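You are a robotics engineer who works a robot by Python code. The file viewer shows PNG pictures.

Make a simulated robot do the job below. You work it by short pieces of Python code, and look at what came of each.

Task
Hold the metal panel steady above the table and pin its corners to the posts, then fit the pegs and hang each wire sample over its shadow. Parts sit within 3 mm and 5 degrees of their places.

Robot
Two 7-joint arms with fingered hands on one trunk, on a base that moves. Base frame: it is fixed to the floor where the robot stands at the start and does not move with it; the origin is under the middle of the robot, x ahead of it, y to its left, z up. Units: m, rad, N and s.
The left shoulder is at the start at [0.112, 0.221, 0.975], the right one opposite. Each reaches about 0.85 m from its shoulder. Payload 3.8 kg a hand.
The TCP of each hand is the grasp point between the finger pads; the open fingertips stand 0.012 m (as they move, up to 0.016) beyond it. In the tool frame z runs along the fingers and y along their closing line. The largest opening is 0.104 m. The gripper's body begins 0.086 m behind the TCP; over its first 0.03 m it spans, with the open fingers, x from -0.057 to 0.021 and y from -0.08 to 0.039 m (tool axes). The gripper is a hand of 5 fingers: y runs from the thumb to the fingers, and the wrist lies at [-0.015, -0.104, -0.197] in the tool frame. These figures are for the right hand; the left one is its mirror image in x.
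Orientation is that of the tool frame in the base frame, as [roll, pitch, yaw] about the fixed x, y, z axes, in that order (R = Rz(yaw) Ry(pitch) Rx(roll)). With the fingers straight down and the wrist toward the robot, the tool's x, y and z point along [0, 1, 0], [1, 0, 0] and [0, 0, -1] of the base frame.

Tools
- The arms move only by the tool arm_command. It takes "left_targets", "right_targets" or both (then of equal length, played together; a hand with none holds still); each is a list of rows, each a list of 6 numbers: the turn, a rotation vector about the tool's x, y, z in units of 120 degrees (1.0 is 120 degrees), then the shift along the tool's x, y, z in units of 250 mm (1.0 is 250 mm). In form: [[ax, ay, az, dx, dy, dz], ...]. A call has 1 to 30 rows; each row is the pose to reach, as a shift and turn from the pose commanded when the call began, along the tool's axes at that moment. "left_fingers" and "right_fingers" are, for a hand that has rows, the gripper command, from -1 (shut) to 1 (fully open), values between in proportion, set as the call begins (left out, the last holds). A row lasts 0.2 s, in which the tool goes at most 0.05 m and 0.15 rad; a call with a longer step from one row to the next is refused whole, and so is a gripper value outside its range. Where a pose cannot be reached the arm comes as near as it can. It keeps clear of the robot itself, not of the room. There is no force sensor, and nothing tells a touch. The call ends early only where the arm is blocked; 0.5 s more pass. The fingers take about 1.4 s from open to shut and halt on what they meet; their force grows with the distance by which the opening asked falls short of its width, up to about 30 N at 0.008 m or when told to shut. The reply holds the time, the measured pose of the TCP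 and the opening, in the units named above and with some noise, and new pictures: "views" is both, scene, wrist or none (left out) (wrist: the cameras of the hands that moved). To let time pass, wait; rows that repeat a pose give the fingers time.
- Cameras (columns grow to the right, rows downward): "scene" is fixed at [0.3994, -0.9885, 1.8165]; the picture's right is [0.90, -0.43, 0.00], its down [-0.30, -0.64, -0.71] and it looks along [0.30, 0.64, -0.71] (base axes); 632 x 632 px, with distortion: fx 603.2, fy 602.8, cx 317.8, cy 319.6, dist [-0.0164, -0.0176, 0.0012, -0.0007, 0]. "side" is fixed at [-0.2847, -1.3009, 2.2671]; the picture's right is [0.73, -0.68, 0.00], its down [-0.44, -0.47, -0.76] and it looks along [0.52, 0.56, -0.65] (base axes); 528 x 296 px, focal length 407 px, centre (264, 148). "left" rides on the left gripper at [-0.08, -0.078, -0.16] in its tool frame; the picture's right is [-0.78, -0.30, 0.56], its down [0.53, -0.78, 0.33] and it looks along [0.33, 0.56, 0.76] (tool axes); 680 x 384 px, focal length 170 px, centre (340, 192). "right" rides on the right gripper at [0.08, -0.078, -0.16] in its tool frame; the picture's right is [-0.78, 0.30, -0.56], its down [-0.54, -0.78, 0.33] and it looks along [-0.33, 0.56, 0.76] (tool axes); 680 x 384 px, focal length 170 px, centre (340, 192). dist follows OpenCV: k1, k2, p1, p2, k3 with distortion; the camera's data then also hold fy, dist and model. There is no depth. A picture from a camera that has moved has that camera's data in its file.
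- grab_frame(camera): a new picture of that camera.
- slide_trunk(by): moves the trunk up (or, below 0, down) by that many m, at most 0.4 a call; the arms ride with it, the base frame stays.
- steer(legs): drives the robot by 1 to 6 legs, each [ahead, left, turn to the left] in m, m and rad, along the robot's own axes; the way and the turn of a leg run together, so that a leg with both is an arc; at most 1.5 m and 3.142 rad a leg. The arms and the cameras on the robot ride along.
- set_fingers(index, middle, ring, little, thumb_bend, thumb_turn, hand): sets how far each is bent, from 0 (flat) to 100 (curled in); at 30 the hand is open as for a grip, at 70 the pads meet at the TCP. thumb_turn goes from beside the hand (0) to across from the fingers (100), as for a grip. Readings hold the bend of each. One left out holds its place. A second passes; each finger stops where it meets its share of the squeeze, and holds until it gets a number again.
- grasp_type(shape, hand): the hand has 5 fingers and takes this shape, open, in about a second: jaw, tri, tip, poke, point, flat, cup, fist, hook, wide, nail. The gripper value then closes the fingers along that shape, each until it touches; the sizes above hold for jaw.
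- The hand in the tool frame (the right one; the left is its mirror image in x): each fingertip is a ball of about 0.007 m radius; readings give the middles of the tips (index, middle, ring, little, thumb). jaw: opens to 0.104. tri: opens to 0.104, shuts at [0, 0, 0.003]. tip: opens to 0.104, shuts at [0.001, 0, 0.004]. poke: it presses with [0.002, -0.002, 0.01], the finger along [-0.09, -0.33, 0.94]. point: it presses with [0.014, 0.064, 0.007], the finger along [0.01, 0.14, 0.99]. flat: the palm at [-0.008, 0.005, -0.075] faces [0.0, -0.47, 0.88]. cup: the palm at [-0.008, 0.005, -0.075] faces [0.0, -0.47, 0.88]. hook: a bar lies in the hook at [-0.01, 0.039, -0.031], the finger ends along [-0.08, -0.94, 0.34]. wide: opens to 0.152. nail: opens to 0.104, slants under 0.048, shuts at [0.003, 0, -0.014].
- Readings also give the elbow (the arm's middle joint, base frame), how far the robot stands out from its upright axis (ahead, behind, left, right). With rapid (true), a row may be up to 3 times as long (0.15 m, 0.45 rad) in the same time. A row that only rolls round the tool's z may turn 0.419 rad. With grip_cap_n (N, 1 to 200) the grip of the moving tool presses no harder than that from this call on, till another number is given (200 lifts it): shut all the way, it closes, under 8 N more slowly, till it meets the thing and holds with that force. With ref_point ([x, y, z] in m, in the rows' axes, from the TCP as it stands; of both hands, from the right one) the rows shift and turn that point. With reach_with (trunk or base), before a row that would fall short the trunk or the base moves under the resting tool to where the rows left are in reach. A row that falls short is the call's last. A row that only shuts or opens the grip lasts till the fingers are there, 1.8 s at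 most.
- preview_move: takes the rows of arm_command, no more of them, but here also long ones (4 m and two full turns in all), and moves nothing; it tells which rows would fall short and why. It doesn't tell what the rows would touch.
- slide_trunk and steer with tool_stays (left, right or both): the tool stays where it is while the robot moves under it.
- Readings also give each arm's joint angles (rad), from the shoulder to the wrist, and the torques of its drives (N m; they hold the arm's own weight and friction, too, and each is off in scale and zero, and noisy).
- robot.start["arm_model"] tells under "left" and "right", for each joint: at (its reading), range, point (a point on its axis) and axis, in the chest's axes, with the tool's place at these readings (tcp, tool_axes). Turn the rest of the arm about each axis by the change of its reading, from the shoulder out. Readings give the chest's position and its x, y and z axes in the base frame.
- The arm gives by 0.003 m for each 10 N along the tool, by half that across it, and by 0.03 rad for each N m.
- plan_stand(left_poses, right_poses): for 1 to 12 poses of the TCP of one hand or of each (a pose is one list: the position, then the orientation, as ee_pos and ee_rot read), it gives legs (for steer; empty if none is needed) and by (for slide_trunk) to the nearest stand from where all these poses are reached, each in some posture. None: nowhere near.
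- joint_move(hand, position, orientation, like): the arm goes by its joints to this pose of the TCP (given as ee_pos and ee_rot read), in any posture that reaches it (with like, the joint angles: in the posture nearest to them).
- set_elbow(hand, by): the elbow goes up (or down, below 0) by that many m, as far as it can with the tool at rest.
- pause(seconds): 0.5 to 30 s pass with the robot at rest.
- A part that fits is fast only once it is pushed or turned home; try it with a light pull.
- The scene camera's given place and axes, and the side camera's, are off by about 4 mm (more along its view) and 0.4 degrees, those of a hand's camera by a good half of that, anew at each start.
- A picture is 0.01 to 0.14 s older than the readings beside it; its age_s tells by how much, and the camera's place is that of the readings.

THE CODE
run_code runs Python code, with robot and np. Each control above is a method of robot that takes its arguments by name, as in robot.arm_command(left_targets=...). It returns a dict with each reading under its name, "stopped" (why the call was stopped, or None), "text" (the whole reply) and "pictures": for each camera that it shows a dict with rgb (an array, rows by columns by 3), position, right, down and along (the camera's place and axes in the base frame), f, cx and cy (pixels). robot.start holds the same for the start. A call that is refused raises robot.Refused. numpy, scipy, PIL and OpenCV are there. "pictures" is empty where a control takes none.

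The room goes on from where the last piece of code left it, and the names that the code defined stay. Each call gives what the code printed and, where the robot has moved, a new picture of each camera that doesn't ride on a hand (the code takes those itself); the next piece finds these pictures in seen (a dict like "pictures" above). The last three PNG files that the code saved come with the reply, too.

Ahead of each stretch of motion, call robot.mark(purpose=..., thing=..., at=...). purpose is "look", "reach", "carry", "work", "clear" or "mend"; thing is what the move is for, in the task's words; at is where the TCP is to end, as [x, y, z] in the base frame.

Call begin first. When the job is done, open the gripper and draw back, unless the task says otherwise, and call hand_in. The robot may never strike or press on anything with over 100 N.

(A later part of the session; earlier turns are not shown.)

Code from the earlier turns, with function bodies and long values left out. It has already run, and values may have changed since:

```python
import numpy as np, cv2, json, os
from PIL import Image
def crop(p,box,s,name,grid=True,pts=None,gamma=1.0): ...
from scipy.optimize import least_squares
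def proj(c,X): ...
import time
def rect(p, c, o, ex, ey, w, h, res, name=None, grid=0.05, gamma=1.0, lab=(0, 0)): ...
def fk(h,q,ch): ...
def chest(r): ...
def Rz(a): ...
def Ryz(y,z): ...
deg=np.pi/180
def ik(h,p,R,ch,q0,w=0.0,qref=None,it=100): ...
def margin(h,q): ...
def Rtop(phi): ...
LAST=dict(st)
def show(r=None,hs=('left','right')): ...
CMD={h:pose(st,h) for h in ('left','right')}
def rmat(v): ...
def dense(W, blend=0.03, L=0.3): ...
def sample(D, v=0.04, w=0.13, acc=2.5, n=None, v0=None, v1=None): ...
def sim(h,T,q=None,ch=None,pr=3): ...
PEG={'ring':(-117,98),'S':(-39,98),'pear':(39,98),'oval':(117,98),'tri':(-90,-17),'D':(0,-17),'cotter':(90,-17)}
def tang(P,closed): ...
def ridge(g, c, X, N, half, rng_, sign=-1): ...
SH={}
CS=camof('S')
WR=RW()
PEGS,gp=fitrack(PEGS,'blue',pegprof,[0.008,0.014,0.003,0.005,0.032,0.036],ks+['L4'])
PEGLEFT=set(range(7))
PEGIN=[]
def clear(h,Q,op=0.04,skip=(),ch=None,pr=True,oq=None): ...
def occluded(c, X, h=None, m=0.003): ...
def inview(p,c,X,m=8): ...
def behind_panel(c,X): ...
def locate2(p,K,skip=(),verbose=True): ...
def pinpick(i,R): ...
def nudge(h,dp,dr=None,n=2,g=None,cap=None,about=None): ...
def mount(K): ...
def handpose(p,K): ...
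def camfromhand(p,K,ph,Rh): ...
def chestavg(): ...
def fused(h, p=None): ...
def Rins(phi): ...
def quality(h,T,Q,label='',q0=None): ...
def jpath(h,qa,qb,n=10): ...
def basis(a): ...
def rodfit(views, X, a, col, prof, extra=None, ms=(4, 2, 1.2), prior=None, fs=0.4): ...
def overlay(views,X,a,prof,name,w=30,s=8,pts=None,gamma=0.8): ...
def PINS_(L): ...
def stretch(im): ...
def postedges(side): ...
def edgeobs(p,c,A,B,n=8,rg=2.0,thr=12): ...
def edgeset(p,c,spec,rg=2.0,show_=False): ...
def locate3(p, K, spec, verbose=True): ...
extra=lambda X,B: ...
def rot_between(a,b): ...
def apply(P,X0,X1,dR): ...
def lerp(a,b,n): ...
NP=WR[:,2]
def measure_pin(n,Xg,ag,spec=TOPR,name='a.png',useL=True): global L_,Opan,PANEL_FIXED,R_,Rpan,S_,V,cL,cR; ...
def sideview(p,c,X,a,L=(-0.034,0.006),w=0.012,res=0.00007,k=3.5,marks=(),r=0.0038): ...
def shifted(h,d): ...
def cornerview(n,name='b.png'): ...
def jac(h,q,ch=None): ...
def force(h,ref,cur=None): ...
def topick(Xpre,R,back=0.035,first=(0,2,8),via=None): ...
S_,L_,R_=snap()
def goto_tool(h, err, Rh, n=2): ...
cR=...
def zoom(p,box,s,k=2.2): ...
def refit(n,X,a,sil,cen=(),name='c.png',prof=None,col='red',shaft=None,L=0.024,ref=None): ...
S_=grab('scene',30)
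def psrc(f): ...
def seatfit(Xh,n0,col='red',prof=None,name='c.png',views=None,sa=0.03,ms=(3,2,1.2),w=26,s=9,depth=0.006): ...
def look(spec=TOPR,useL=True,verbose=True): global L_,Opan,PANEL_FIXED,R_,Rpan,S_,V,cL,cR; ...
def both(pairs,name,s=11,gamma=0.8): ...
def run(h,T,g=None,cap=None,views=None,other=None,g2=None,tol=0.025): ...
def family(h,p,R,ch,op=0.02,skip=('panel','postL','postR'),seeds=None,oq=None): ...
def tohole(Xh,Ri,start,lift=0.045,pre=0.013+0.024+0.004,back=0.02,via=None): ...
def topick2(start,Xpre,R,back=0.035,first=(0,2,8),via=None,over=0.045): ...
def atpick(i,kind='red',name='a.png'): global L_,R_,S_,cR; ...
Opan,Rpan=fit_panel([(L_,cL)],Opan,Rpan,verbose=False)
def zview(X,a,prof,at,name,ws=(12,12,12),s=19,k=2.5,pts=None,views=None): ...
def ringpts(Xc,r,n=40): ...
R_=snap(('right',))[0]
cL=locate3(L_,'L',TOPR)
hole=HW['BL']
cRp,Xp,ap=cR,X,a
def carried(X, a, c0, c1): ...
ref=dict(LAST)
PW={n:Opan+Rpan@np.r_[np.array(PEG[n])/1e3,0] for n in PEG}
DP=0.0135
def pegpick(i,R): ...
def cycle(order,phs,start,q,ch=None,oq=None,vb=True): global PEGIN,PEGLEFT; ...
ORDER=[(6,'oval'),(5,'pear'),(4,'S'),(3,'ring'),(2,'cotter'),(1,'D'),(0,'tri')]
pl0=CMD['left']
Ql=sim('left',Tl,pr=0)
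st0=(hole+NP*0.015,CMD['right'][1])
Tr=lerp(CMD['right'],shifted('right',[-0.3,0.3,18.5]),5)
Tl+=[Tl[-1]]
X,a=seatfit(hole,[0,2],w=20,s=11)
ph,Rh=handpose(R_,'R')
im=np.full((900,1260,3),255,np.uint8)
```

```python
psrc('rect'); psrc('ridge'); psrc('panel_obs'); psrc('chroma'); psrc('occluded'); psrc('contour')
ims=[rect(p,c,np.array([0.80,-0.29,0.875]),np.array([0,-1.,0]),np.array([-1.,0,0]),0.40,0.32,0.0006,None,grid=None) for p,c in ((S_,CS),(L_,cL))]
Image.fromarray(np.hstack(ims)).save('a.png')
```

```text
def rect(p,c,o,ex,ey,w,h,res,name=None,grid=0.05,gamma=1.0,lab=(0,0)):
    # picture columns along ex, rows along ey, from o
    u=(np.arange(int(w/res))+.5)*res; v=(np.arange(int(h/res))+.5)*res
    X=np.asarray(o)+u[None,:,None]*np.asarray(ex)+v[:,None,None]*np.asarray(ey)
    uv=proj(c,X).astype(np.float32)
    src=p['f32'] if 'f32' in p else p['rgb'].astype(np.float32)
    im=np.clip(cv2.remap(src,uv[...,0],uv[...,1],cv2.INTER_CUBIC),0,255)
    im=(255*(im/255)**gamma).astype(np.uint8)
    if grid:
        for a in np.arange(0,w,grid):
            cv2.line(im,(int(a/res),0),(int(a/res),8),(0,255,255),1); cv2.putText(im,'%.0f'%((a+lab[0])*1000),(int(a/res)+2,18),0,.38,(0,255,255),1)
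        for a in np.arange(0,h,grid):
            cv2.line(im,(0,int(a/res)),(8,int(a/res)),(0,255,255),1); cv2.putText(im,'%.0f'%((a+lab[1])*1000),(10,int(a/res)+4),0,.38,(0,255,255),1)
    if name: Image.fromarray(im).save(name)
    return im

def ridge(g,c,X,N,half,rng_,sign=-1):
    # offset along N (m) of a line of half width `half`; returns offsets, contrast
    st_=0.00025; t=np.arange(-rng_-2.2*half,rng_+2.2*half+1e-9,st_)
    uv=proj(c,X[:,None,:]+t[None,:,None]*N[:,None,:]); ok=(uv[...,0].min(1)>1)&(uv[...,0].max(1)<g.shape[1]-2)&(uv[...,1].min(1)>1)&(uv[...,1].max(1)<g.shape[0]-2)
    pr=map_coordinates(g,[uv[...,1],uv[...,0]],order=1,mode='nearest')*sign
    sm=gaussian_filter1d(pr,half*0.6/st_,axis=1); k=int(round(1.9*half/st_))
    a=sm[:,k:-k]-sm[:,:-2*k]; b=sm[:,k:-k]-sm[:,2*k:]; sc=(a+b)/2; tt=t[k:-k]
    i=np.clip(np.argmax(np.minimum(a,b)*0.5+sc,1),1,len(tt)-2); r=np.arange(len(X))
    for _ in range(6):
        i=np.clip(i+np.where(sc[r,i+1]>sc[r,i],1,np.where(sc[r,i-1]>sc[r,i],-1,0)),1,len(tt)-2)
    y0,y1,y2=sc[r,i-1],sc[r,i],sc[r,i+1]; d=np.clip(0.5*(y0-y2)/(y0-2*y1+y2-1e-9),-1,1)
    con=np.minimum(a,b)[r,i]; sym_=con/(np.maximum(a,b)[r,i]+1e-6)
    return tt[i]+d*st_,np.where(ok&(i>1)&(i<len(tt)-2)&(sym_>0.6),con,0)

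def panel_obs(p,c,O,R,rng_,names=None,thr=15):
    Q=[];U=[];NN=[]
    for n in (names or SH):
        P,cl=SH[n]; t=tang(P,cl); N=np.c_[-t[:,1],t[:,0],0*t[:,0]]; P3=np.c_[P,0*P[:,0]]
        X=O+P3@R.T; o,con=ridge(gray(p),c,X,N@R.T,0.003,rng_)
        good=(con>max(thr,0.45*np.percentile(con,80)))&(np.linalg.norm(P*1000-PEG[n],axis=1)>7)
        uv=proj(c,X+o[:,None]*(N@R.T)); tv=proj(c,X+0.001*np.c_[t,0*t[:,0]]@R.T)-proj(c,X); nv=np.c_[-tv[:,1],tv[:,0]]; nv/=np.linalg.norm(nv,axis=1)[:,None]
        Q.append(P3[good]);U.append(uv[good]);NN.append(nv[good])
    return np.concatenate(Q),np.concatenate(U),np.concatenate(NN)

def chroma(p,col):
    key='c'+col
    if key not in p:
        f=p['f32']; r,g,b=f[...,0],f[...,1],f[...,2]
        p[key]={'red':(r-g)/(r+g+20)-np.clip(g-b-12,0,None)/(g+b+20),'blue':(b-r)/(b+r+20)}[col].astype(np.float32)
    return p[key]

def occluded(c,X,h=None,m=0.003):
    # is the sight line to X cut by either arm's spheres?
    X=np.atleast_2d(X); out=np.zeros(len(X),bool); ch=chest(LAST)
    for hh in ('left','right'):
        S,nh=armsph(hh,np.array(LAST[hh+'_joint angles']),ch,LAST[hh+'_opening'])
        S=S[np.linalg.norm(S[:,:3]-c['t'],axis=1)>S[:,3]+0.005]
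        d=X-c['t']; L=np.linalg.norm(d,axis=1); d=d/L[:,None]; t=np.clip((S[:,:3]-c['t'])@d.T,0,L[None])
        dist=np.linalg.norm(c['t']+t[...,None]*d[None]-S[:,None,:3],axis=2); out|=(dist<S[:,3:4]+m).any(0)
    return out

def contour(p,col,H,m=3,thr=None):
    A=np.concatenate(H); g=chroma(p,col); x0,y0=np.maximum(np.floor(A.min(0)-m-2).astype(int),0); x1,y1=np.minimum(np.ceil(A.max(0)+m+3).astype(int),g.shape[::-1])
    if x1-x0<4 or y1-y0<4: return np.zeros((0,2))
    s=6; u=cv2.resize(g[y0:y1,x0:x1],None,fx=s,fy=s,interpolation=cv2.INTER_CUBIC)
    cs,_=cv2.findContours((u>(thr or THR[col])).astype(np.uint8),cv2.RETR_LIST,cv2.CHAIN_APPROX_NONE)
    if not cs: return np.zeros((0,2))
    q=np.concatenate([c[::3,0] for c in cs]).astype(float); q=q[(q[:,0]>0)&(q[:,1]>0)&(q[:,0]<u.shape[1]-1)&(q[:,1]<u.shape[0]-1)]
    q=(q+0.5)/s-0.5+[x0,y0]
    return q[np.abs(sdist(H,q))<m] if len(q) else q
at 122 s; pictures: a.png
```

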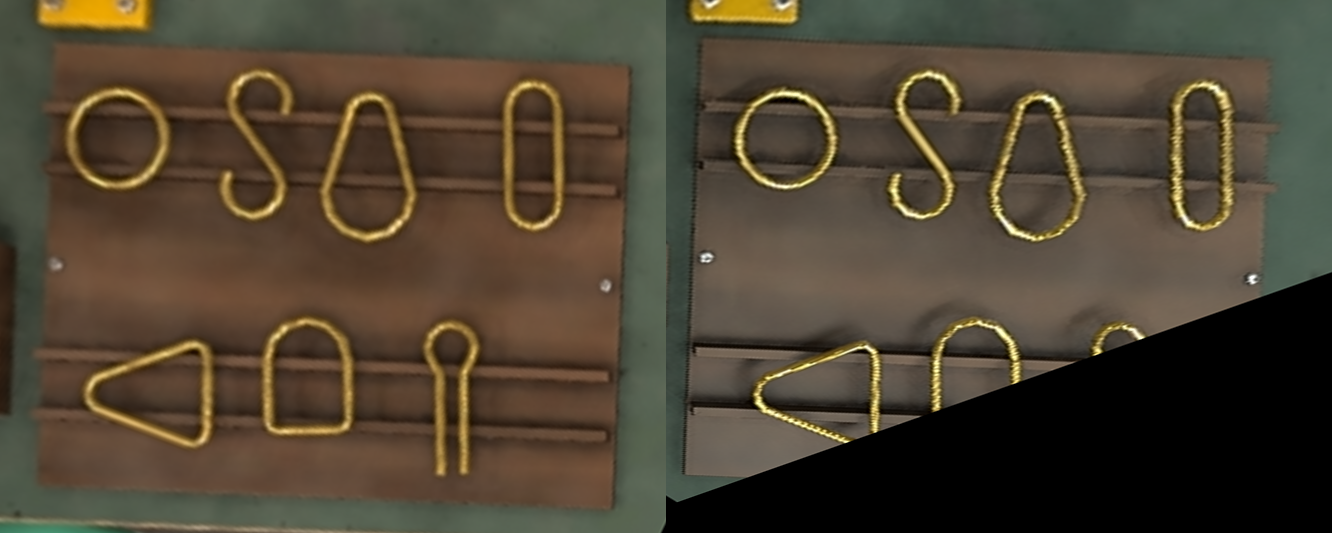

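```python
from scipy.ndimage import gaussian_filter
SP={n:(SH[n][0]-np.array(PEG[n])/1e3,SH[n][1]) for n in SH}   # centre lines, origin at the peg
def yel(p):
    if 'yel' not in p:
        f=p['f32']; r,g,b=f[...,0],f[...,1],f[...,2]; p['yel']=gaussian_filter(np.minimum(r,g*1.25)*0.3+g*0.7-b,0.5).astype(np.float32)
    return p['yel']
def wire_obs(p,c,n,O,R,rng_,thr=10,occ=True):
    P,cl=SP[n]; t=tang(P,cl); P3=np.c_[P,0*P[:,0]]; T3=np.c_[t,0*t[:,0]]@R.T; X=O+P3@R.T
    d=X-c['t']; N=np.cross(T3,d); N/=np.linalg.norm(N,axis=1)[:,None]
    o,con=ridge(yel(p),c,X,N,0.0025,rng_,sign=1)
    good=(con>max(thr,0.35*np.percentile(con,80)))&(np.abs(np.sum(T3*d,1))/np.linalg.norm(d,axis=1)<0.93)
    if not cl: good[:2]=False; good[-2:]=False
    uv=proj(c,X+o[:,None]*N); tv=proj(c,X+0.001*T3)-proj(c,X); nv=np.c_[-tv[:,1],tv[:,0]]; nv/=np.linalg.norm(nv,axis=1)[:,None]
    return P3[good],uv[good],nv[good]
def fit_wire(views,n,O,R,flat=False,rngs=(0.006,0.003,0.002),prior=None,verbose=True):
    C=np.r_[SP[n][0].mean(0),0]
    for rg in rngs:
        ob=[(c,w)+wire_obs(p,c,n,O,R,rg) for p,c,w in views]; ob=[o for o in ob if len(o[2])>3]; Cw=O+R@C
        def mk(x): RR=rmat(R@x[3:])@R; return Cw+x[:3]-RR@C,RR
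        def f(x):
            OO,RR=mk(x); r=[np.sum((proj(c,OO+Q@RR.T)-U)*N,1)*w/0.35 for c,w,Q,U,N in ob]
            if flat: r.append(np.tile(RR[:2,2]/0.002,1)*3)
            if n=='ring': r.append(x[5:6]/0.001)
            if prior: r.append(prior(OO,RR))
            return np.concatenate(r)
        s=least_squares(f,np.zeros(6),loss='cauchy',x_scale=[.001]*3+[.02]*3); O,R=mk(s.x)
    if verbose: print(n,'n',[len(o[2]) for o in ob],'res px %.2f'%(np.median(np.abs(s.fun))*0.35),end=' ')
    return O,R
def wire_pts(n,O,R): P=SP[n][0]; return O+np.c_[P,0*P[:,0]]@R.T
def wview(views,ws,name,m=12,size=450,gamma=0.85,extra=None):
    tl=[]
    for p,c,_ in views:
        U=[proj(c,wire_pts(n,O,R)) for n,O,R in ws]; A=np.concatenate(U); ce=(A.min(0)+A.max(0))/2; w=int(np.ptp(A,axis=0).max()/2+m); box=np.r_[np.round(ce)-w,np.round(ce)+w]; s=size/(2*w)
        im=cv2.resize(crop(p,box,s,None,gamma=gamma),(size,size)); im2=im.copy()
        for u in U: cv2.polylines(im2,[np.round(((u-box[:2]+.5)*s-.5)*16).astype(np.int32)],False,(0,255,0),1,cv2.LINE_AA,4)
        if extra is not None:
            for q in proj(c,np.array(extra)): cv2.circle(im2,(int((q[0]-box[0]+.5)*s),int((q[1]-box[1]+.5)*s)),2,(255,0,255),-1)
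        tl.append(np.vstack([im,im2]))
    Image.fromarray(np.hstack(tl)).save(name)
def r2w(px_,py_): return np.array([0.80-py_*0.0006,-0.29-px_*0.0006,0.875])
G0={'ring':((118,138),0),'S':((256,145),-3),'pear':((369,170),-2),'oval':((533,156),-1),'tri':((160,394),90),'D':((309,380),0),'cotter':((452,390),0)}
TRAY={}; Vs=[(S_,CS,1),(L_,cL,1)]
for n,(c0,yw) in G0.items():
    R=Rz(yw*deg)@np.array([[0,1,0],[-1,0,0],[0,0,1.]]); O=r2w(*c0)-R@np.r_[SP[n][0].mean(0),0]
    O,R=fit_wire(Vs,n,O,R,flat=True); TRAY[n]=(O,R); print('com',np.round(O+R@np.r_[SP[n][0].mean(0),0],4),'yaw %.1f'%(np.arctan2(R[1,1],R[0,1])/deg),np.round(R[:,2],3))
wview(Vs,[(n,)+TRAY[n] for n in TRAY],'a.png',size=700)
```

```text
ring n [88, 88] res px 0.05 com [ 0.7162 -0.3616  0.8762] yaw 0.0 [0. 0. 1.]
S n [85, 85] res px 0.08 com [ 0.7129 -0.4446  0.8761] yaw -4.4 [0. 0. 1.]
pear n [109, 107] res px 0.06 com [ 0.6968 -0.5121  0.8761] yaw -1.6 [ 0. -0.  1.]
oval n [102, 99] res px 0.06 com [ 0.7064 -0.6106  0.8761] yaw 0.4 [-0. -0.  1.]
tri n [109, 90] res px 0.08 com [ 0.5636 -0.3865  0.8762] yaw 89.2 [0. 0. 1.]
D n [102, 55] res px 0.06 com [ 0.5717 -0.4754  0.8762] yaw 1.1 [0. 0. 1.]
cotter n [96, 15] res px 0.11 com [ 0.5637 -0.5616  0.8762] yaw 0.6 [ 0. -0.  1.]
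at 122 s; pictures: a.png
```

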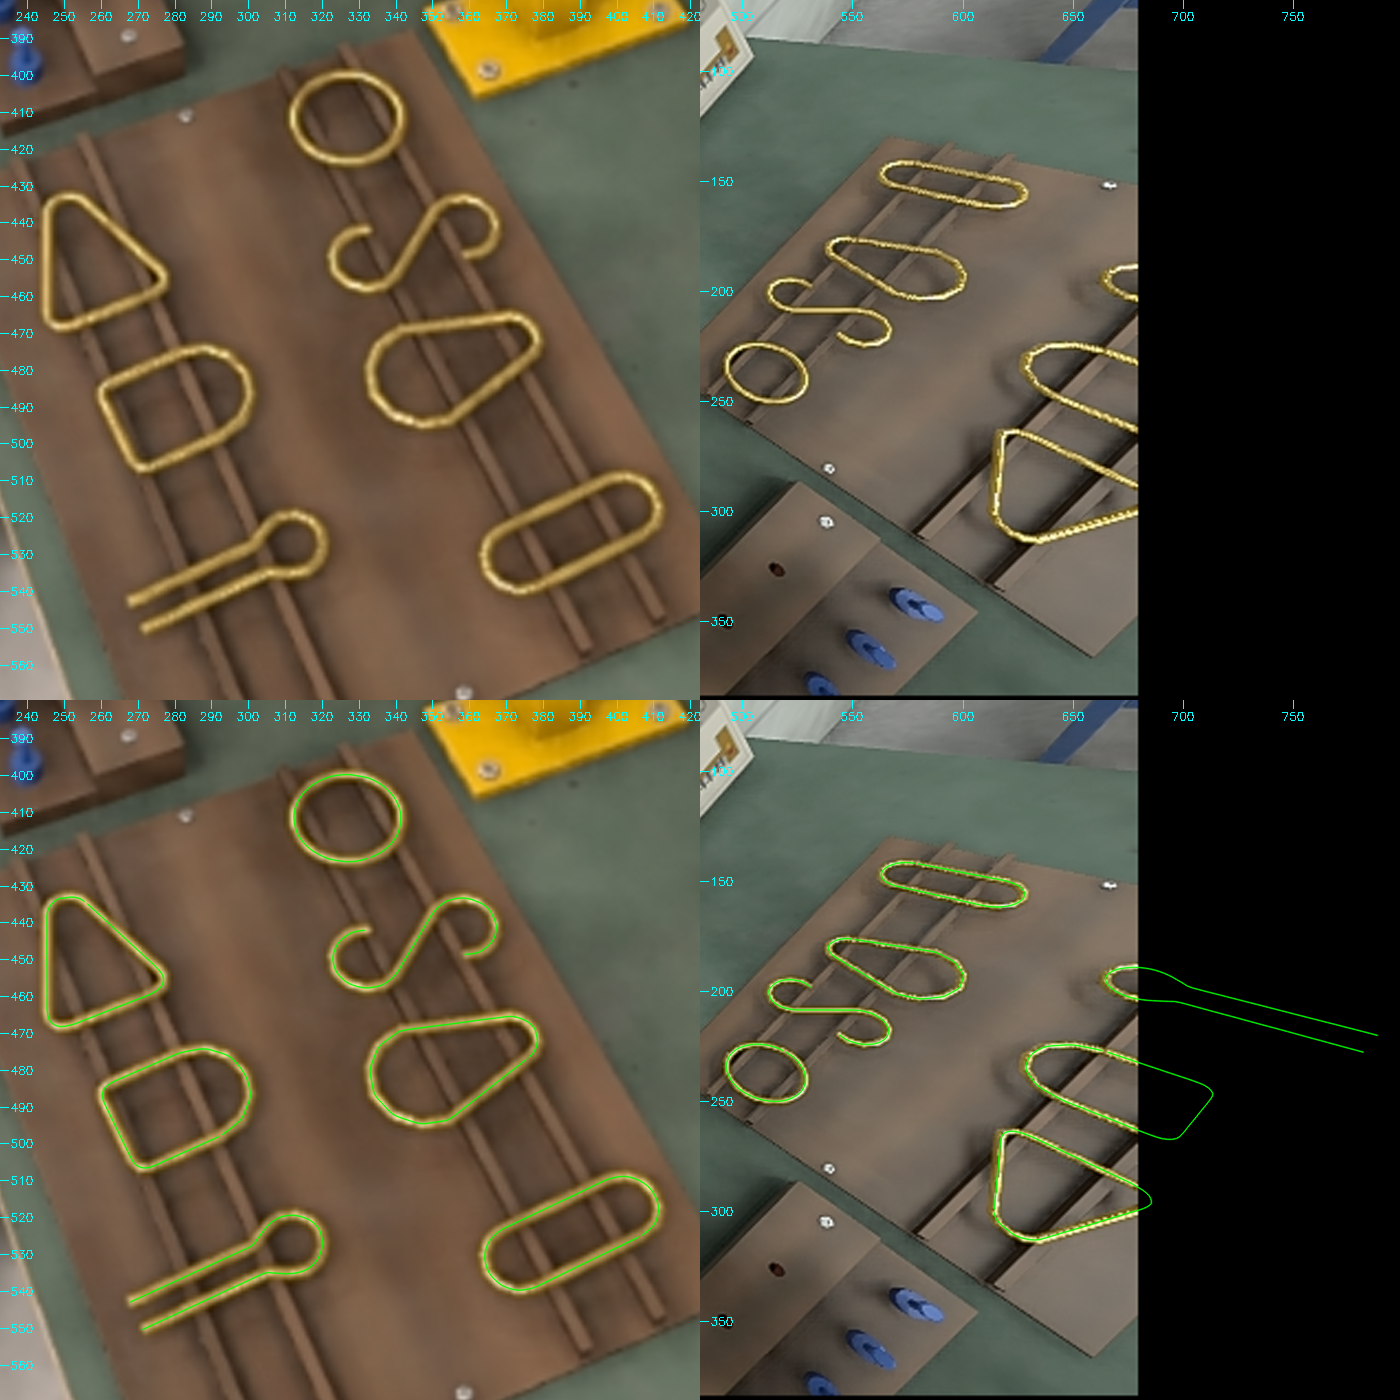

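```python
def chest_at(x,y,th,dz=0):
    b=LAST['robot x, y, heading']; c=chest(LAST); Rr_=Rz(th-b[2]); return (np.array([x,y,dz])+Rr_@(c[0]-[b[0],b[1],0]),Rr_@c[1])
def bandpt(n,c,d):  # outermost crossing of the centre line along the ray c+t*d (sample frame, m)
    P=SP[n][0]; q=P-c; t=q@d; o=np.abs(q@[-d[1],d[0]]); k=o<0.0015; return t[k].max()
def grip3(n,c,phi,half=0.0093,rr=0.0095):
    # three-point grip along the line through c: returns TCP (sample frame), opening, finger centres
    y=np.array([np.cos(phi),np.sin(phi)]); x=np.array([-y[1],y[0]]); P=SP[n][0]; c=np.array(c)/1e3
    P=np.concatenate([P[:-1]+(P[1:]-P[:-1])*t for t in np.linspace(0,1,8,endpoint=False)])
    def reach(o,d):
        q=P-o; l=np.abs(q@[-d[1],d[0]]); k=l<rr; return (q[k]@d+np.sqrt(rr**2-l[k]**2)).max()
    f=[reach(c+x*s*half,y) for s in (1,-1)]; t=reach(c,-y); fm=np.mean(f)
    return c+y*(fm-t)/2,fm+t-0.014,[c+x*half+y*f[0],c-x*half+y*f[1],c-y*t]
GS={'ring':((0,-22.6),90),'S':((0,-37),90),'pear':((0,-37),90),'oval':((0,-37),90),'D':((0,-30),90),'cotter':((0,-9),170),'tri':((21.5,-58.5),-20)}
GRIP={}
for n,(c,phi) in GS.items():
    g,op,F=grip3(n,c,phi*deg); O,R=TRAY[n]; y=np.array([np.cos(phi*deg),np.sin(phi*deg),0]); Rs=Ryz(y,np.array([0,0,-1.]))
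    GRIP[n]=(np.r_[g,0.003],Rs,op,F); print(n,np.round(g*1e3,1),'op %.1f'%(op*1e3),'tips',[np.round((O+R@np.r_[f,0])[:2],4).tolist() for f in F])
def hand_at(n,O,R): return (O+R@GRIP[n][0],R@GRIP[n][1])
def hangframe(n,dv=0,dn=0): return (PW[n]+WR@[0,dv,0.021+dn],WR)
im=rect(S_,CS,np.array([0.80,-0.29,0.8737]),np.array([0,-1.,0]),np.array([-1.,0,0]),0.40,0.32,0.0003,None,grid=0.02,lab=(0.29,-0.8))
for n in GS:
    O,R=TRAY[n]
    for f in GRIP[n][3]:
        X_=O+R@np.r_[f,0]; cv2.circle(im,(int((-0.29-X_[1])/0.0003),int((0.8-X_[0])/0.0003)),int(0.007/0.0003),(0,255,0),1)
Image.fromarray(im).save('a.png')
```

```text
ring [ -0.  -23.1] op 59.5 tips [[0.7526, -0.3524], [0.7525, -0.371], [0.679, -0.3617]]
S [ -0. -38.] op 88.6 tips [[0.7644, -0.4394], [0.7625, -0.4579], [0.6611, -0.4408]]
pear [ -0.  -37.7] op 87.6 tips [[0.7501, -0.5043], [0.7491, -0.5229], [0.6481, -0.5108]]
oval [ -0.  -38.3] op 88.5 tips [[0.7568, -0.601], [0.7569, -0.6196], [0.6543, -0.611]]
D [  0.  -29.5] op 69.0 tips [[0.6149, -0.4653], [0.6152, -0.4839], [0.5321, -0.4762]]
cotter [ 1.1 -9.2] op 30.4 tips [[0.5855, -0.5387], [0.6038, -0.5421], [0.5874, -0.5842]]
tri [  1. -51.] op 58.9 tips [[0.6019, -0.404], [0.5952, -0.4213], [0.5303, -0.3868]]
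at 122 s; pictures: a.png
```

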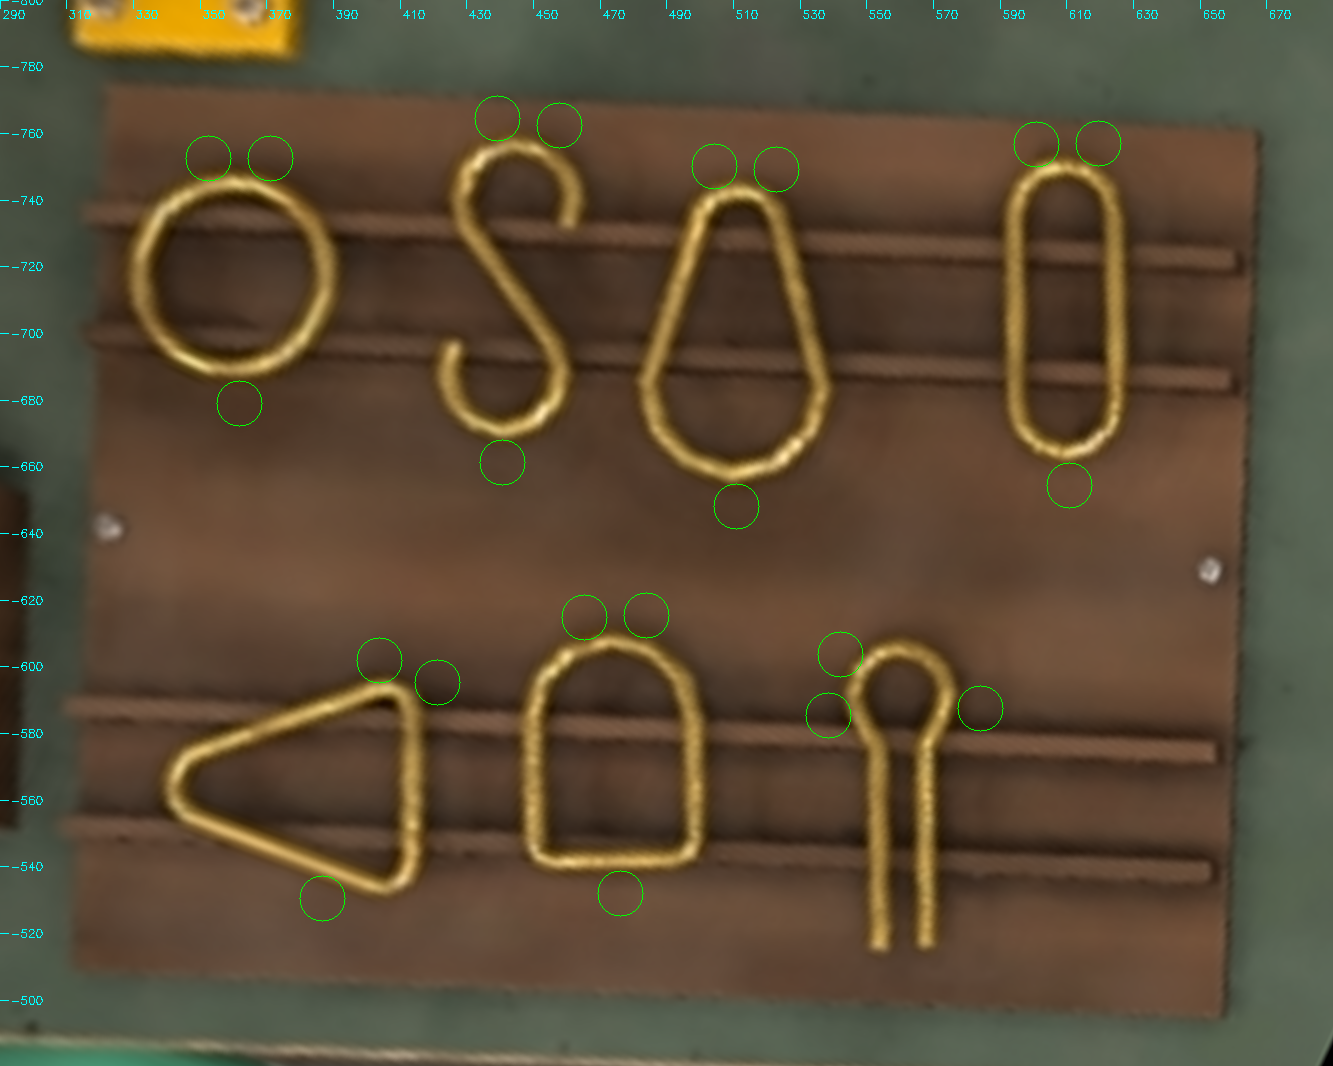

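```python
GS['cotter']=((0,-6.5),166)
def setgrip(n):
    c,phi=GS[n]; g,op,F=grip3(n,c,phi*deg); y=np.array([np.cos(phi*deg),np.sin(phi*deg),0]); GRIP[n]=(np.r_[g,0.003],Ryz(y,np.array([0,0,-1.])),op,F); O,R=TRAY[n]; print(n,np.round(g*1e3,1),'op %.1f'%(op*1e3),[np.round((O+R@np.r_[f,0])[:2],4).tolist() for f in F])
setgrip('cotter')
SORD=['ring','S','oval','pear','cotter','D','tri']
def keyposes(php=100,phi=100):
    K=[]
    for i,n in ORDER:
        R=Rtop(php*deg); K+=[('pk%d'%i,(pegpick(i,R),R)),('in'+n,(PW[n]+NP*DP,Rins(phi*deg)))]
    for n in SORD: K+=[('pk'+n,hand_at(n,*TRAY[n])),('hg'+n,hand_at(n,*hangframe(n)))]
    return K
def quick(ch,K,q0):
    q=q0; out=[]; last=None
    for lab,P in K:
        if last is None: q,e=ik('right',P[0],P[1],ch,q,it=60); Q=[q]; es=[e]
        else:
            a_=(last[0]+(NP*0.05 if last[1][2,2]>-0.5 else np.array([0,0,0.05])),last[1]); b_=(P[0]+(NP*0.05 if P[1][2,2]>-0.5 else np.array([0,0,0.05])),P[1]); Q=[];es=[]
            for p,R in [a_]+lerp(a_,b_,9)+[P]: q,e=ik('right',p,R,ch,q,it=8); Q.append(q); es.append(e)
        Q=np.array(Q); el=np.array([fk('right',x,ch)[2][3] for x in Q[::2]]); L=(el-ch[0])@ch[1]
        out.append((lab,min(margin('right',x) for x in Q),np.abs(np.diff(Q,axis=0)).sum() if len(Q)>1 else 0,max(es),np.hypot(L[:,0],L[:,1]).min(),q)); last=P
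    return out
K=keyposes(); t0=time.time()
for st in ((0.22,-0.12,-0.2,0),(0.18,-0.12,-0.1,0),(0.18,-0.08,-0.25,0),(0.2,-0.16,0,0),(0.2,-0.12,-0.1,-0.06),(0.23,-0.08,-0.395,0),(0.2,-0.05,-0.3,-0.05)):
    o=quick(chest_at(*st),K,np.array([0.9,0.7,-1.2,1.9,0.5,-1.0,0.9])); w=sorted(o,key=lambda a:a[1])[:4]
    print(st,'travel %.0f'%sum(a[2] for a in o),'err %.4f'%max(a[3] for a in o),'elbow r %.2f'%min(a[4] for a in o),[(a[0],round(a[1],2)) for a in w])
print(time.time()-t0)
```

```text
cotter [ 1.7 -6.9] op 30.1 [[0.5896, -0.538], [0.6071, -0.5449], [0.5882, -0.5843]]
(0.22, -0.12, -0.2, 0) travel 185 err 0.1633 elbow r 0.09 [('pk0', np.float64(0.0)), ('pkD', np.float64(0.0)), ('hgD', np.float64(0.0)), ('pktri', np.float64(0.0))]
(0.18, -0.12, -0.1, 0) travel 182 err 0.0674 elbow r 0.14 [('hgtri', np.float64(0.0)), ('hgoval', np.float64(0.0)), ('pkpear', np.float64(0.01)), ('pk0', np.float64(0.01))]
(0.18, -0.08, -0.25, 0) travel 197 err 0.0654 elbow r 0.11 [('incotter', np.float64(0.0)), ('pk0', np.float64(0.0)), ('hgS', np.float64(0.0)), ('hgD', np.float64(0.0))]
(0.2, -0.16, 0, 0) travel 162 err 0.1001 elbow r 0.10 [('pkcotter', np.float64(0.0)), ('hgcotter', np.float64(0.0)), ('pkD', np.float64(0.0)), ('hgtri', np.float64(0.0))]
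(0.2, -0.12, -0.1, -0.06) travel 168 err 0.2213 elbow r 0.11 [('pkD', np.float64(0.0)), ('hgD', np.float64(0.0)), ('pktri', np.float64(0.0)), ('hgtri', np.float64(0.0))]
(0.23, -0.08, -0.395, 0) travel 197 err 0.0613 elbow r 0.09 [('incotter', np.float64(0.0)), ('hgS', np.float64(0.0)), ('hgD', np.float64(0.0)), ('hgtri', np.float64(0.0))]
(0.2, -0.05, -0.3, -0.05) travel 203 err 0.2163 elbow r 0.10 [('incotter', np.float64(0.0)), ('pktri', np.float64(0.0)), ('hgtri', np.float64(0.0)), ('pk1', np.float64(0.02))]
2.1100711822509766
at 122 s; pictures: none, as the robot has not moved
```

```python
for st in ((0.18,-0.16,0,0),(0.18,-0.22,0.0,-0.03)):
    chs=chest_at(*st); print(st)
    for lab,P in keyposes(110,110):
        if lab in ('pk5','pk4','pk2','pk1','inpear','inS','inD'): continue
        o=[]
        for s in (np.array([0.9,0.7,-1.2,1.7,0.5,-1.0,0.9]),np.array([0.8,0.5,-1.1,1.6,-1.5,-0.8,2.0]),np.array([0.8,0.5,-1.1,1.6,1.6,0.8,-1.0])):
            q,e=ik('right',P[0],P[1],chs,s,it=60); o.append('%s m%.2f e%.3f'%(np.round(q,1),margin('right',q),e))
        print('%9s'%lab,' | '.join(o))
```

```text
(0.18, -0.16, 0, 0)
      pk6 [ 0.7  0.9 -1.3  2.2  0.4 -1.1  1. ] m0.36 e0.000 | [ 0.7  0.9 -1.2  2.2  0.4 -1.1  1. ] m0.36 e0.000 | [-0.2  0.  -0.4  2.2  2.9  1.3 -3. ] m0.00 e0.053
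   inoval [ 0.8  0.7 -1.   1.7 -1.4 -0.8  1.8] m0.80 e0.000 | [ 0.8  0.7 -1.   1.7 -1.4 -0.8  1.8] m0.80 e0.000 | [ 0.8  0.7 -1.   1.7  1.7  0.8 -1.4] m0.80 e0.000
      pk3 [ 0.8  0.5 -1.4  1.9  0.3 -1.3  1.1] m0.58 e0.000 | [ 0.6  0.4 -1.2  1.9  0.2 -1.4  1. ] m0.58 e0.000 | [-0.  -0.2 -0.5  1.9  2.9  1.3 -3. ] m0.00 e0.000
   inring [ 1.1  0.1 -1.4  1.2 -1.3 -1.1  1.6] m0.49 e0.000 | [ 0.9  0.  -1.1  1.2 -1.5 -0.9  1.6] m0.44 e0.000 | [ 0.9  0.  -1.1  1.2  1.7  0.9 -1.6] m0.43 e0.000
 incotter [ 0.7  0.6 -1.2  1.4 -1.7 -1.   2. ] m0.95 e0.000 | [ 0.7  0.6 -1.1  1.4 -1.7 -1.   2. ] m0.95 e0.000 | [ 0.7  0.6 -1.1  1.4  1.4  1.  -1.1] m0.95 e0.000
      pk0 [ 0.9  0.  -1.4  1.5  0.2 -1.4  1.1] m0.43 e0.000 | [ 0.6 -0.  -1.2  1.5  0.  -1.4  0.9] m0.36 e0.000 | [ 0.3 -0.2 -0.9  1.5  2.8  1.3 -2.6] m0.03 e0.000
    intri [ 0.9  0.1 -1.4  1.  -1.5 -1.1  1.9] m0.46 e0.000 | [ 0.8  0.  -1.2  1.  -1.7 -1.   1.9] m0.44 e0.000 | [ 0.8  0.  -1.2  1.   1.4  1.  -1.3] m0.44 e0.000
   pkring [ 0.8  0.9 -1.2  1.7  0.5 -1.   1. ] m0.82 e0.000 | [ 0.8  0.8 -1.1  1.7  0.5 -1.   0.9] m0.82 e0.000 | [ 0.2 -0.1 -0.1  1.7  2.9  1.2 -3. ] m0.00 e0.048
   hgring [ 1.  -0.1 -1.3  1.1 -1.4 -1.2  1.9] m0.35 e0.000 | [ 0.9 -0.1 -1.1  1.1 -1.6 -1.1  1.9] m0.30 e0.000 | [ 0.9 -0.1 -1.1  1.1  1.5  1.1 -1.2] m0.30 e0.000
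      pkS [ 0.8  1.  -1.1  1.7  0.6 -0.9  0.9] m0.83 e0.000 | [ 0.8  1.  -1.1  1.7  0.6 -0.9  0.9] m0.83 e0.000 | [ 1.7  0.9 -2.6  1.6  2.9  0.3 -0.7] m0.00 e0.085
      hgS [ 0.9  0.2 -1.2  1.3 -1.4 -1.2  1.9] m0.59 e0.000 | [ 0.8  0.1 -1.1  1.3 -1.6 -1.1  1.9] m0.55 e0.000 | [ 0.8  0.1 -1.1  1.3  1.6  1.1 -1.2] m0.54 e0.000
   pkoval [ 0.8  1.2 -1.2  1.4  1.2 -0.6  0.3] m1.10 e0.000 | [ 1.   1.3 -1.3  1.4  1.2 -0.5  0.3] m1.10 e0.000 | [ 1.7  1.1 -2.6  1.3  2.9 -0.1 -0.9] m0.00 e0.038
   hgoval [ 0.7  0.6 -1.   1.6 -1.5 -1.   2. ] m0.88 e0.000 | [ 0.7  0.6 -1.   1.6 -1.5 -1.   2. ] m0.88 e0.000 | [ 0.7  0.6 -1.   1.6  1.6  1.  -1.1] m0.88 e0.000
   pkpear [ 0.8  1.2 -1.1  1.7  0.8 -0.7  0.7] m0.86 e0.000 | [ 0.8  1.2 -1.2  1.7  0.8 -0.7  0.8] m0.86 e0.000 | [ 1.7  1.  -2.6  1.5  2.9  0.2 -0.8] m0.00 e0.067
   hgpear [ 0.8  0.4 -1.1  1.5 -1.5 -1.1  1.9] m0.80 e0.000 | [ 0.7  0.4 -1.   1.5 -1.5 -1.1  1.9] m0.77 e0.000 | [ 0.7  0.4 -1.   1.5  1.6  1.  -1.2] m0.77 e0.000
 pkcotter [ 0.8  1.3 -1.2  1.4  2.2 -1.1 -1.6] m0.69 e0.000 | [ 1.6  1.3 -2.2  1.4 -0.6  0.9  1.4] m0.35 e0.000 | [ 1.6  1.3 -2.2  1.4 -0.6  0.9  1.4] m0.39 e0.000
 hgcotter [ 0.9  0.8 -1.3  1.7 -1.4 -0.4  1.1] m0.82 e0.000 | [ 0.9  0.8 -1.2  1.7 -1.4 -0.4  1.1] m0.82 e0.000 | [ 0.8  0.8 -1.2  1.7  1.7  0.4 -2. ] m0.82 e0.000
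      pkD [ 0.6  1.5 -1.2  2.1  0.5 -0.7  1.2] m0.38 e0.000 | [ 0.4  1.5 -1.   2.1  0.5 -0.7  1.1] m0.38 e0.000 | [ 1.7  1.4 -2.6  2.1  2.9  0.6 -1.2] m0.00 e0.065
      hgD [ 0.7  0.2 -1.2  1.1 -1.7 -1.2  2.2] m0.58 e0.000 | [ 0.7  0.2 -1.2  1.1 -1.7 -1.2  2.2] m0.56 e0.000 | [ 0.7  0.2 -1.2  1.1  1.4  1.2 -0.9] m0.56 e0.000
    pktri [ 0.5  1.2 -1.1  2.2  0.3 -1.3  1.6] m0.29 e0.000 | [ 0.2  1.  -0.7  2.2  0.2 -1.3  1.4] m0.29 e0.000 | [-0.3 -0.2  0.1  2.2  2.8  1.3 -3. ] m0.02 e0.000
    hgtri [ 0.6 -0.4 -0.6  1.2 -1.2 -1.4  3. ] m0.00 e0.075 | [ 0.6 -0.4 -0.6  1.2 -1.2 -1.4  3. ] m0.00 e0.075 | [ 1.1 -0.4 -1.5  0.6  2.9  1.6  0.5] m0.00 e0.013
(0.18, -0.22, 0.0, -0.03)
      pk6 [ 0.8  0.7 -1.3  2.1  0.4 -1.3  1.1] m0.37 e0.000 | [ 0.7  0.7 -1.2  2.1  0.3 -1.3  1. ] m0.37 e0.000 | [-0.1 -0.1 -0.5  2.1  2.9  1.4 -3. ] m0.00 e0.029
   inoval [ 0.9  0.6 -1.1  1.7 -1.3 -0.9  1.6] m0.81 e0.000 | [ 0.8  0.6 -1.   1.7 -1.3 -0.8  1.6] m0.81 e0.000 | [ 0.8  0.6 -1.   1.7  1.8  0.8 -1.6] m0.81 e0.000
      pk3 [ 0.9  0.3 -1.4  1.8  0.3 -1.4  1.1] m0.58 e0.000 | [ 0.7  0.2 -1.2  1.8  0.2 -1.5  0.9] m0.54 e0.000 | [ 0.2 -0.2 -0.7  1.8  2.9  1.4 -2.8] m0.01 e0.000
   inring [ 1.2 -0.1 -1.4  1.1 -1.2 -1.1  1.6] m0.30 e0.000 | [ 1.  -0.2 -1.1  1.1 -1.5 -0.9  1.5] m0.25 e0.000 | [ 1.  -0.2 -1.1  1.1  1.7  0.9 -1.6] m0.24 e0.000
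 incotter [ 0.8  0.5 -1.2  1.4 -1.6 -1.   1.8] m0.85 e0.000 | [ 0.8  0.4 -1.1  1.4 -1.6 -0.9  1.8] m0.83 e0.000 | [ 0.8  0.4 -1.1  1.4  1.5  0.9 -1.3] m0.83 e0.000
      pk0 [ 0.9 -0.2 -1.4  1.3  0.3 -1.4  1.1] m0.22 e0.000 | [ 0.7 -0.3 -1.2  1.3 -0.  -1.4  0.9] m0.15 e0.000 | [ 0.5 -0.4 -0.9  1.3  2.9  1.4 -2.4] m0.00 e0.000
    intri [ 1.  -0.1 -1.4  0.9 -1.4 -1.1  1.8] m0.29 e0.000 | [ 0.9 -0.1 -1.2  0.9 -1.7 -1.   1.8] m0.26 e0.000 | [ 0.9 -0.1 -1.2  0.9  1.5  1.  -1.3] m0.26 e0.000
   pkring [ 0.9  0.7 -1.2  1.7  0.5 -1.2  1. ] m0.79 e0.000 | [ 0.8  0.7 -1.   1.7  0.5 -1.2  1. ] m0.79 e0.000 | [ 0.3 -0.2 -0.1  1.7  2.9  1.3 -3. ] m0.00 e0.024
   hgring [ 1.1 -0.3 -1.4  0.8 -1.3 -1.3  1.9] m0.14 e0.000 | [ 1.  -0.3 -1.1  0.8 -1.6 -1.1  1.9] m0.10 e0.000 | [ 1.  -0.3 -1.1  0.8  1.6  1.1 -1.2] m0.09 e0.000
      pkS [ 0.8  0.9 -1.1  1.8  0.6 -1.1  1. ] m0.75 e0.000 | [ 0.8  0.9 -1.   1.8  0.6 -1.1  1. ] m0.75 e0.000 | [ 0.3 -0.1 -0.   1.8  2.9  1.3 -3. ] m0.00 e0.043
      hgS [ 1.   0.  -1.3  1.2 -1.4 -1.2  1.9] m0.43 e0.000 | [ 0.9 -0.  -1.1  1.2 -1.6 -1.1  1.8] m0.37 e0.000 | [ 0.9 -0.  -1.1  1.2  1.6  1.1 -1.3] m0.37 e0.000
   pkoval [ 0.8  1.2 -1.1  1.6  1.  -0.7  0.5] m0.90 e0.000 | [ 0.9  1.3 -1.2  1.6  1.  -0.7  0.6] m0.90 e0.000 | [ 1.8  1.1 -2.6  1.4  2.9 -0.  -0.9] m0.00 e0.068
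   hgoval [ 0.8  0.5 -1.1  1.6 -1.4 -1.1  1.9] m0.87 e0.000 | [ 0.7  0.4 -1.   1.6 -1.5 -1.   1.9] m0.84 e0.000 | [ 0.7  0.4 -1.   1.6  1.7  1.  -1.3] m0.83 e0.000
   pkpear [ 0.8  1.1 -1.1  1.8  0.7 -0.9  0.9] m0.73 e0.000 | [ 0.8  1.1 -1.1  1.8  0.7 -0.9  0.9] m0.73 e0.000 | [ 1.8  1.  -2.6  1.7  2.9  0.3 -0.8] m0.00 e0.091
   hgpear [ 0.9  0.3 -1.2  1.5 -1.4 -1.2  1.8] m0.67 e0.000 | [ 0.8  0.2 -1.1  1.5 -1.5 -1.1  1.8] m0.61 e0.000 | [ 0.8  0.2 -1.   1.5  1.6  1.  -1.3] m0.61 e0.000
 pkcotter [ 0.9  1.3 -1.2  1.6  2.1 -1.  -1.4] m0.78 e0.000 | [ 0.4  1.2 -0.6  1.6 -1.3  1.1  1.8] m0.87 e0.000 | [ 2.   1.2 -2.6  1.6 -0.6  0.8  1.5] m0.00 e0.000
 hgcotter [ 1.1  0.7 -1.4  1.7 -1.  -0.5  0.8] m0.79 e0.000 | [ 1.   0.7 -1.3  1.7 -1.  -0.4  0.7] m0.79 e0.000 | [ 0.9  0.7 -1.2  1.7  2.1  0.4 -2.4] m0.56 e0.000
      pkD [ 0.6  1.4 -1.1  2.3  0.5 -0.9  1.2] m0.26 e0.000 | [ 0.5  1.4 -1.   2.3  0.5 -0.9  1.2] m0.26 e0.000 | [ 1.7  1.4 -2.6  2.3  2.9  0.8 -1.2] m0.00 e0.081
      hgD [ 0.8  0.  -1.3  1.  -1.6 -1.3  2.1] m0.44 e0.000 | [ 0.8  0.  -1.2  1.  -1.7 -1.2  2.1] m0.42 e0.000 | [ 0.8  0.  -1.2  1.   1.4  1.2 -1. ] m0.42 e0.000
    pktri [ 0.6  1.  -1.2  2.3  0.3 -1.5  1.6] m0.25 e0.000 | [ 0.2  0.8 -0.7  2.3  0.1 -1.6  1.3] m0.25 e0.000 | [-0.2  0.2 -0.3  2.3  2.9  1.5 -2.5] m0.01 e0.000
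    hgtri [ 0.7 -0.4 -0.8  1.1 -1.  -1.5  3. ] m0.00 e0.095 | [ 0.7 -0.4 -0.8  1.1 -1.  -1.5  3. ] m0.00 e0.095 | [ 1.1 -0.4 -1.4  0.7  2.9  1.6  0.4] m0.00 e0.047
at 122 s; pictures: none, as the robot has not moved
```

```python
GS['tri']=((0,-4),69); setgrip('tri')
chn=chest(LAST); qn=np.array(LAST['right_joint angles'])
P1=shifted('right',[0,0,45]); q1=sim('right',lerp(CMD['right'],P1,5),pr=0)[-1]
pl0=CMD['left']; ql1=sim('left',lerp(pl0,(pl0[0]+[0,0,0.07],pl0[1]),5),pr=0)[-1]; print(np.round(ql1,2))
qlpark=np.array([0.6,0.6,-0.5,1.6,1.0,-1.2,0.5])
for st,phs in (((0.18,-0.15,-0.05,0),(100,105)),((0.17,-0.14,0.0,0),(110,115))):
    chs=chest_at(*st); s0=fk('right',q1,chs)[:2]; print(st,phs,np.round(s0[0],3))
    cycle(ORDER,[phs]*7,s0,q1,ch=chs,oq=qlpark)
```

```text
tri [-10.7 -31.9] op 77.6 [[0.5613, -0.3346], [0.5787, -0.3413], [0.536, -0.4229]]
[ 1.77  0.18 -1.2   1.19  1.03 -1.53  0.94]
(0.18, -0.15, -0.05, 0) (100, 105) [ 0.663 -0.062  1.   ]
pick6 n 27 [ 0.64  0.84 -1.18  2.13  0.3  -1.23  1.09] m 0.28 dq 0.09 tr 5.6 j6 0.61 clear mm: rack -1@23, peg5 22@23, peg4 36@15, belly 39@12, peg3 47@11, otherarm 47@0
 oval n 20 [ 0.86  0.66 -1.09  1.66 -1.42 -0.85  1.89] m 0.22 dq 0.19 tr 4.6 j6 0.85 clear mm: NTR 16@17, rack 17@0, peg5 21@0, rack2 24@0, table 38@0, peg4 66@0
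pick5 n 20 [ 0.56  0.65 -1.12  2.08  0.21 -1.34  1.03] m 0.24 dq 0.19 tr 4.8 j6 0.85 clear mm: rack -1@16, Poval 6@0, panel 22@0, peg4 22@16, NTR 32@0, postR 39@0
 pear n 20 [ 0.92  0.47 -1.17  1.57 -1.38 -0.91  1.76] m 0.29 dq 0.17 tr 4.5 j6 0.91 clear mm: rack 16@0, peg4 21@0, rack2 24@0, Poval 26@17, table 38@0, peg3 66@0
pick4 n 20 [ 0.5   0.46 -1.07  2.    0.11 -1.41  0.97] m 0.33 dq 0.17 tr 4.7 j6 0.92 clear mm: rack -1@16, Ppear 6@0, panel 22@0, peg3 23@16, Poval 36@0, peg2 65@16
 S n 20 [ 0.98  0.25 -1.24  1.41 -1.36 -0.98  1.69] m 0.40 dq 0.16 tr 4.7 j6 0.98 clear mm: rack 16@0, peg3 22@0, rack2 24@0, Ppear 26@17, otherarm 33@17, table 38@0
pick3 n 20 [ 0.44  0.28 -1.03  1.9  -0.   -1.45  0.9 ] m 0.46 dq 0.15 tr 4.7 j6 0.98 clear mm: rack -2@16, PS 6@0, panel 22@0, peg2 22@16, Ppear 36@0, otherarm 38@0
 ring n 20 [ 1.04  0.01 -1.3   1.18 -1.36 -1.03  1.69] m 0.41 dq 0.14 tr 4.9 j6 1.03 clear mm: otherarm -10@17, rack 16@0, NTL 21@17, peg2 21@0, rack2 24@0, PS 26@17
pick2 n 20 [ 0.41  0.1  -1.01  1.78 -0.11 -1.47  0.85] m 0.42 dq 0.14 tr 4.8 j6 1.04 clear mm: otherarm -13@5, rack -2@16, Pring 6@0, panel 22@0, peg1 23@16, NTL 23@0
 cotter n 20 [ 0.69  0.46 -1.07  1.35 -1.79 -0.95  2.12] m 0.46 dq 0.21 tr 5.8 j6 0.86 clear mm: rack 16@0, peg1 22@0, rack2 24@0, belly 32@0, table 38@0, peg0 66@0
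pick1 n 20 [ 0.33 -0.11 -0.94  1.64 -0.27 -1.44  0.76] m 0.28 dq 0.22 tr 6.2 j6 0.83 clear mm: belly -9@13, rack -2@16, Pcotter 6@0, panel 21@0, peg0 22@16, otherarm 48@11
 D n 20 [ 0.75  0.23 -1.13  1.21 -1.77 -0.98  2.02] m 0.28 dq 0.19 tr 5.6 j6 0.89 clear mm: belly -9@0, rack 16@0, peg0 21@0, rack2 24@0, Pcotter 36@17, table 38@0
pick0 n 20 [ 0.27 -0.31 -0.88  1.48 -0.43 -1.38  0.71] m 0.07 dq 0.20 tr 5.9 j6 0.87 clear mm: belly -49@13, rack -2@16, PD 6@0, otherarm 16@9, panel 21@0, Pcotter 45@0
 tri n 20 [ 0.82 -0.04 -1.19  0.93 -1.78 -1.05  2.  ] m 0.08 dq 0.18 tr 5.7 j6 0.92 clear mm: belly -49@0, otherarm -9@6, rack 16@0, rack2 24@0, PD 36@17, table 38@0
(0.17, -0.14, 0.0, 0) (110, 115) [ 0.648 -0.028  1.   ]
pick6 n 27 [ 0.78  0.99 -1.31  2.14  0.42 -1.03  1.01] m 0.25 dq 0.09 tr 5.5 j6 0.61 clear mm: rack -2@23, peg5 19@22, peg4 32@15, peg3 41@12, otherarm 47@0, belly 49@11
 oval n 20 [ 0.89  0.8  -1.11  1.69 -1.42 -0.78  1.83] m 0.21 dq 0.20 tr 4.8 j6 0.78 clear mm: rack 16@0, NTR 17@17, peg5 20@0, rack2 24@0, table 38@0, peg4 63@0
pick5 n 20 [ 0.71  0.82 -1.23  2.09  0.37 -1.15  0.99] m 0.22 dq 0.21 tr 4.9 j6 0.78 clear mm: rack -2@16, Poval 5@0, peg4 19@16, panel 22@0, NTR 32@0, postR 36@0
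 pear n 20 [ 0.94  0.6  -1.17  1.62 -1.35 -0.82  1.66] m 0.26 dq 0.19 tr 4.4 j6 0.82 clear mm: rack 16@0, peg4 20@0, rack2 24@0, Poval 29@17, table 38@0, peg3 63@0
pick4 n 20 [ 0.63  0.64 -1.16  2.03  0.29 -1.25  0.94] m 0.30 dq 0.19 tr 4.5 j6 0.83 clear mm: rack -2@16, Ppear 6@0, peg3 19@16, panel 22@0, Poval 42@0, peg2 60@16
 S n 20 [ 1.01  0.39 -1.24  1.49 -1.31 -0.89  1.56] m 0.35 dq 0.17 tr 4.4 j6 0.89 clear mm: rack 16@0, peg3 20@0, rack2 24@0, Ppear 29@17, table 38@0, peg2 63@0
pick3 n 20 [ 0.57  0.46 -1.1   1.94  0.2  -1.33  0.88] m 0.41 dq 0.17 tr 4.5 j6 0.89 clear mm: rack -2@16, PS 6@0, peg2 19@16, panel 22@0, Ppear 42@0, peg1 59@16
 ring n 20 [ 1.07  0.16 -1.31  1.29 -1.29 -0.94  1.53] m 0.47 dq 0.16 tr 4.7 j6 0.94 clear mm: rack 16@0, NTL 18@17, peg2 20@0, rack2 24@0, otherarm 25@10, PS 29@17
pick2 n 20 [ 0.52  0.28 -1.06  1.84  0.1  -1.37  0.82] m 0.53 dq 0.15 tr 4.6 j6 0.95 clear mm: rack -2@16, Pring 6@0, otherarm 14@5, peg1 19@16, NTL 21@0, panel 22@0
 cotter n 20 [ 0.69  0.58 -1.05  1.41 -1.8  -0.86  2.04] m 0.45 dq 0.24 tr 5.9 j6 0.78 clear mm: rack 16@0, peg1 20@0, rack2 24@0, table 38@0, peg0 63@0, belly 66@0
pick1 n 20 [ 0.43  0.06 -0.97  1.71 -0.05 -1.38  0.71] m 0.45 dq 0.24 tr 6.4 j6 0.75 clear mm: rack -2@16, Pcotter 6@0, peg0 19@16, panel 21@0, belly 28@16, otherarm 53@12
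 D n 20 [ 0.74  0.36 -1.1   1.29 -1.77 -0.88  1.9 ] m 0.45 dq 0.22 tr 5.6 j6 0.80 clear mm: rack 16@0, peg0 20@0, rack2 24@0, belly 29@0, table 38@0, Pcotter 38@17
pick0 n 20 [ 0.36 -0.15 -0.89  1.57 -0.21 -1.35  0.61] m 0.23 dq 0.22 tr 6.0 j6 0.77 clear mm: belly -12@16, rack -2@16, PD 6@0, otherarm 21@10, panel 21@0, Pcotter 50@0
 tri n 20 [ 0.81  0.1  -1.15  1.07 -1.77 -0.92  1.84] m 0.24 dq 0.19 tr 5.7 j6 0.82 clear mm: belly -12@0, otherarm 6@4, rack 15@0, rack2 24@0, table 38@0, PD 38@17
at 122 s; pictures: none, as the robot has not moved
```

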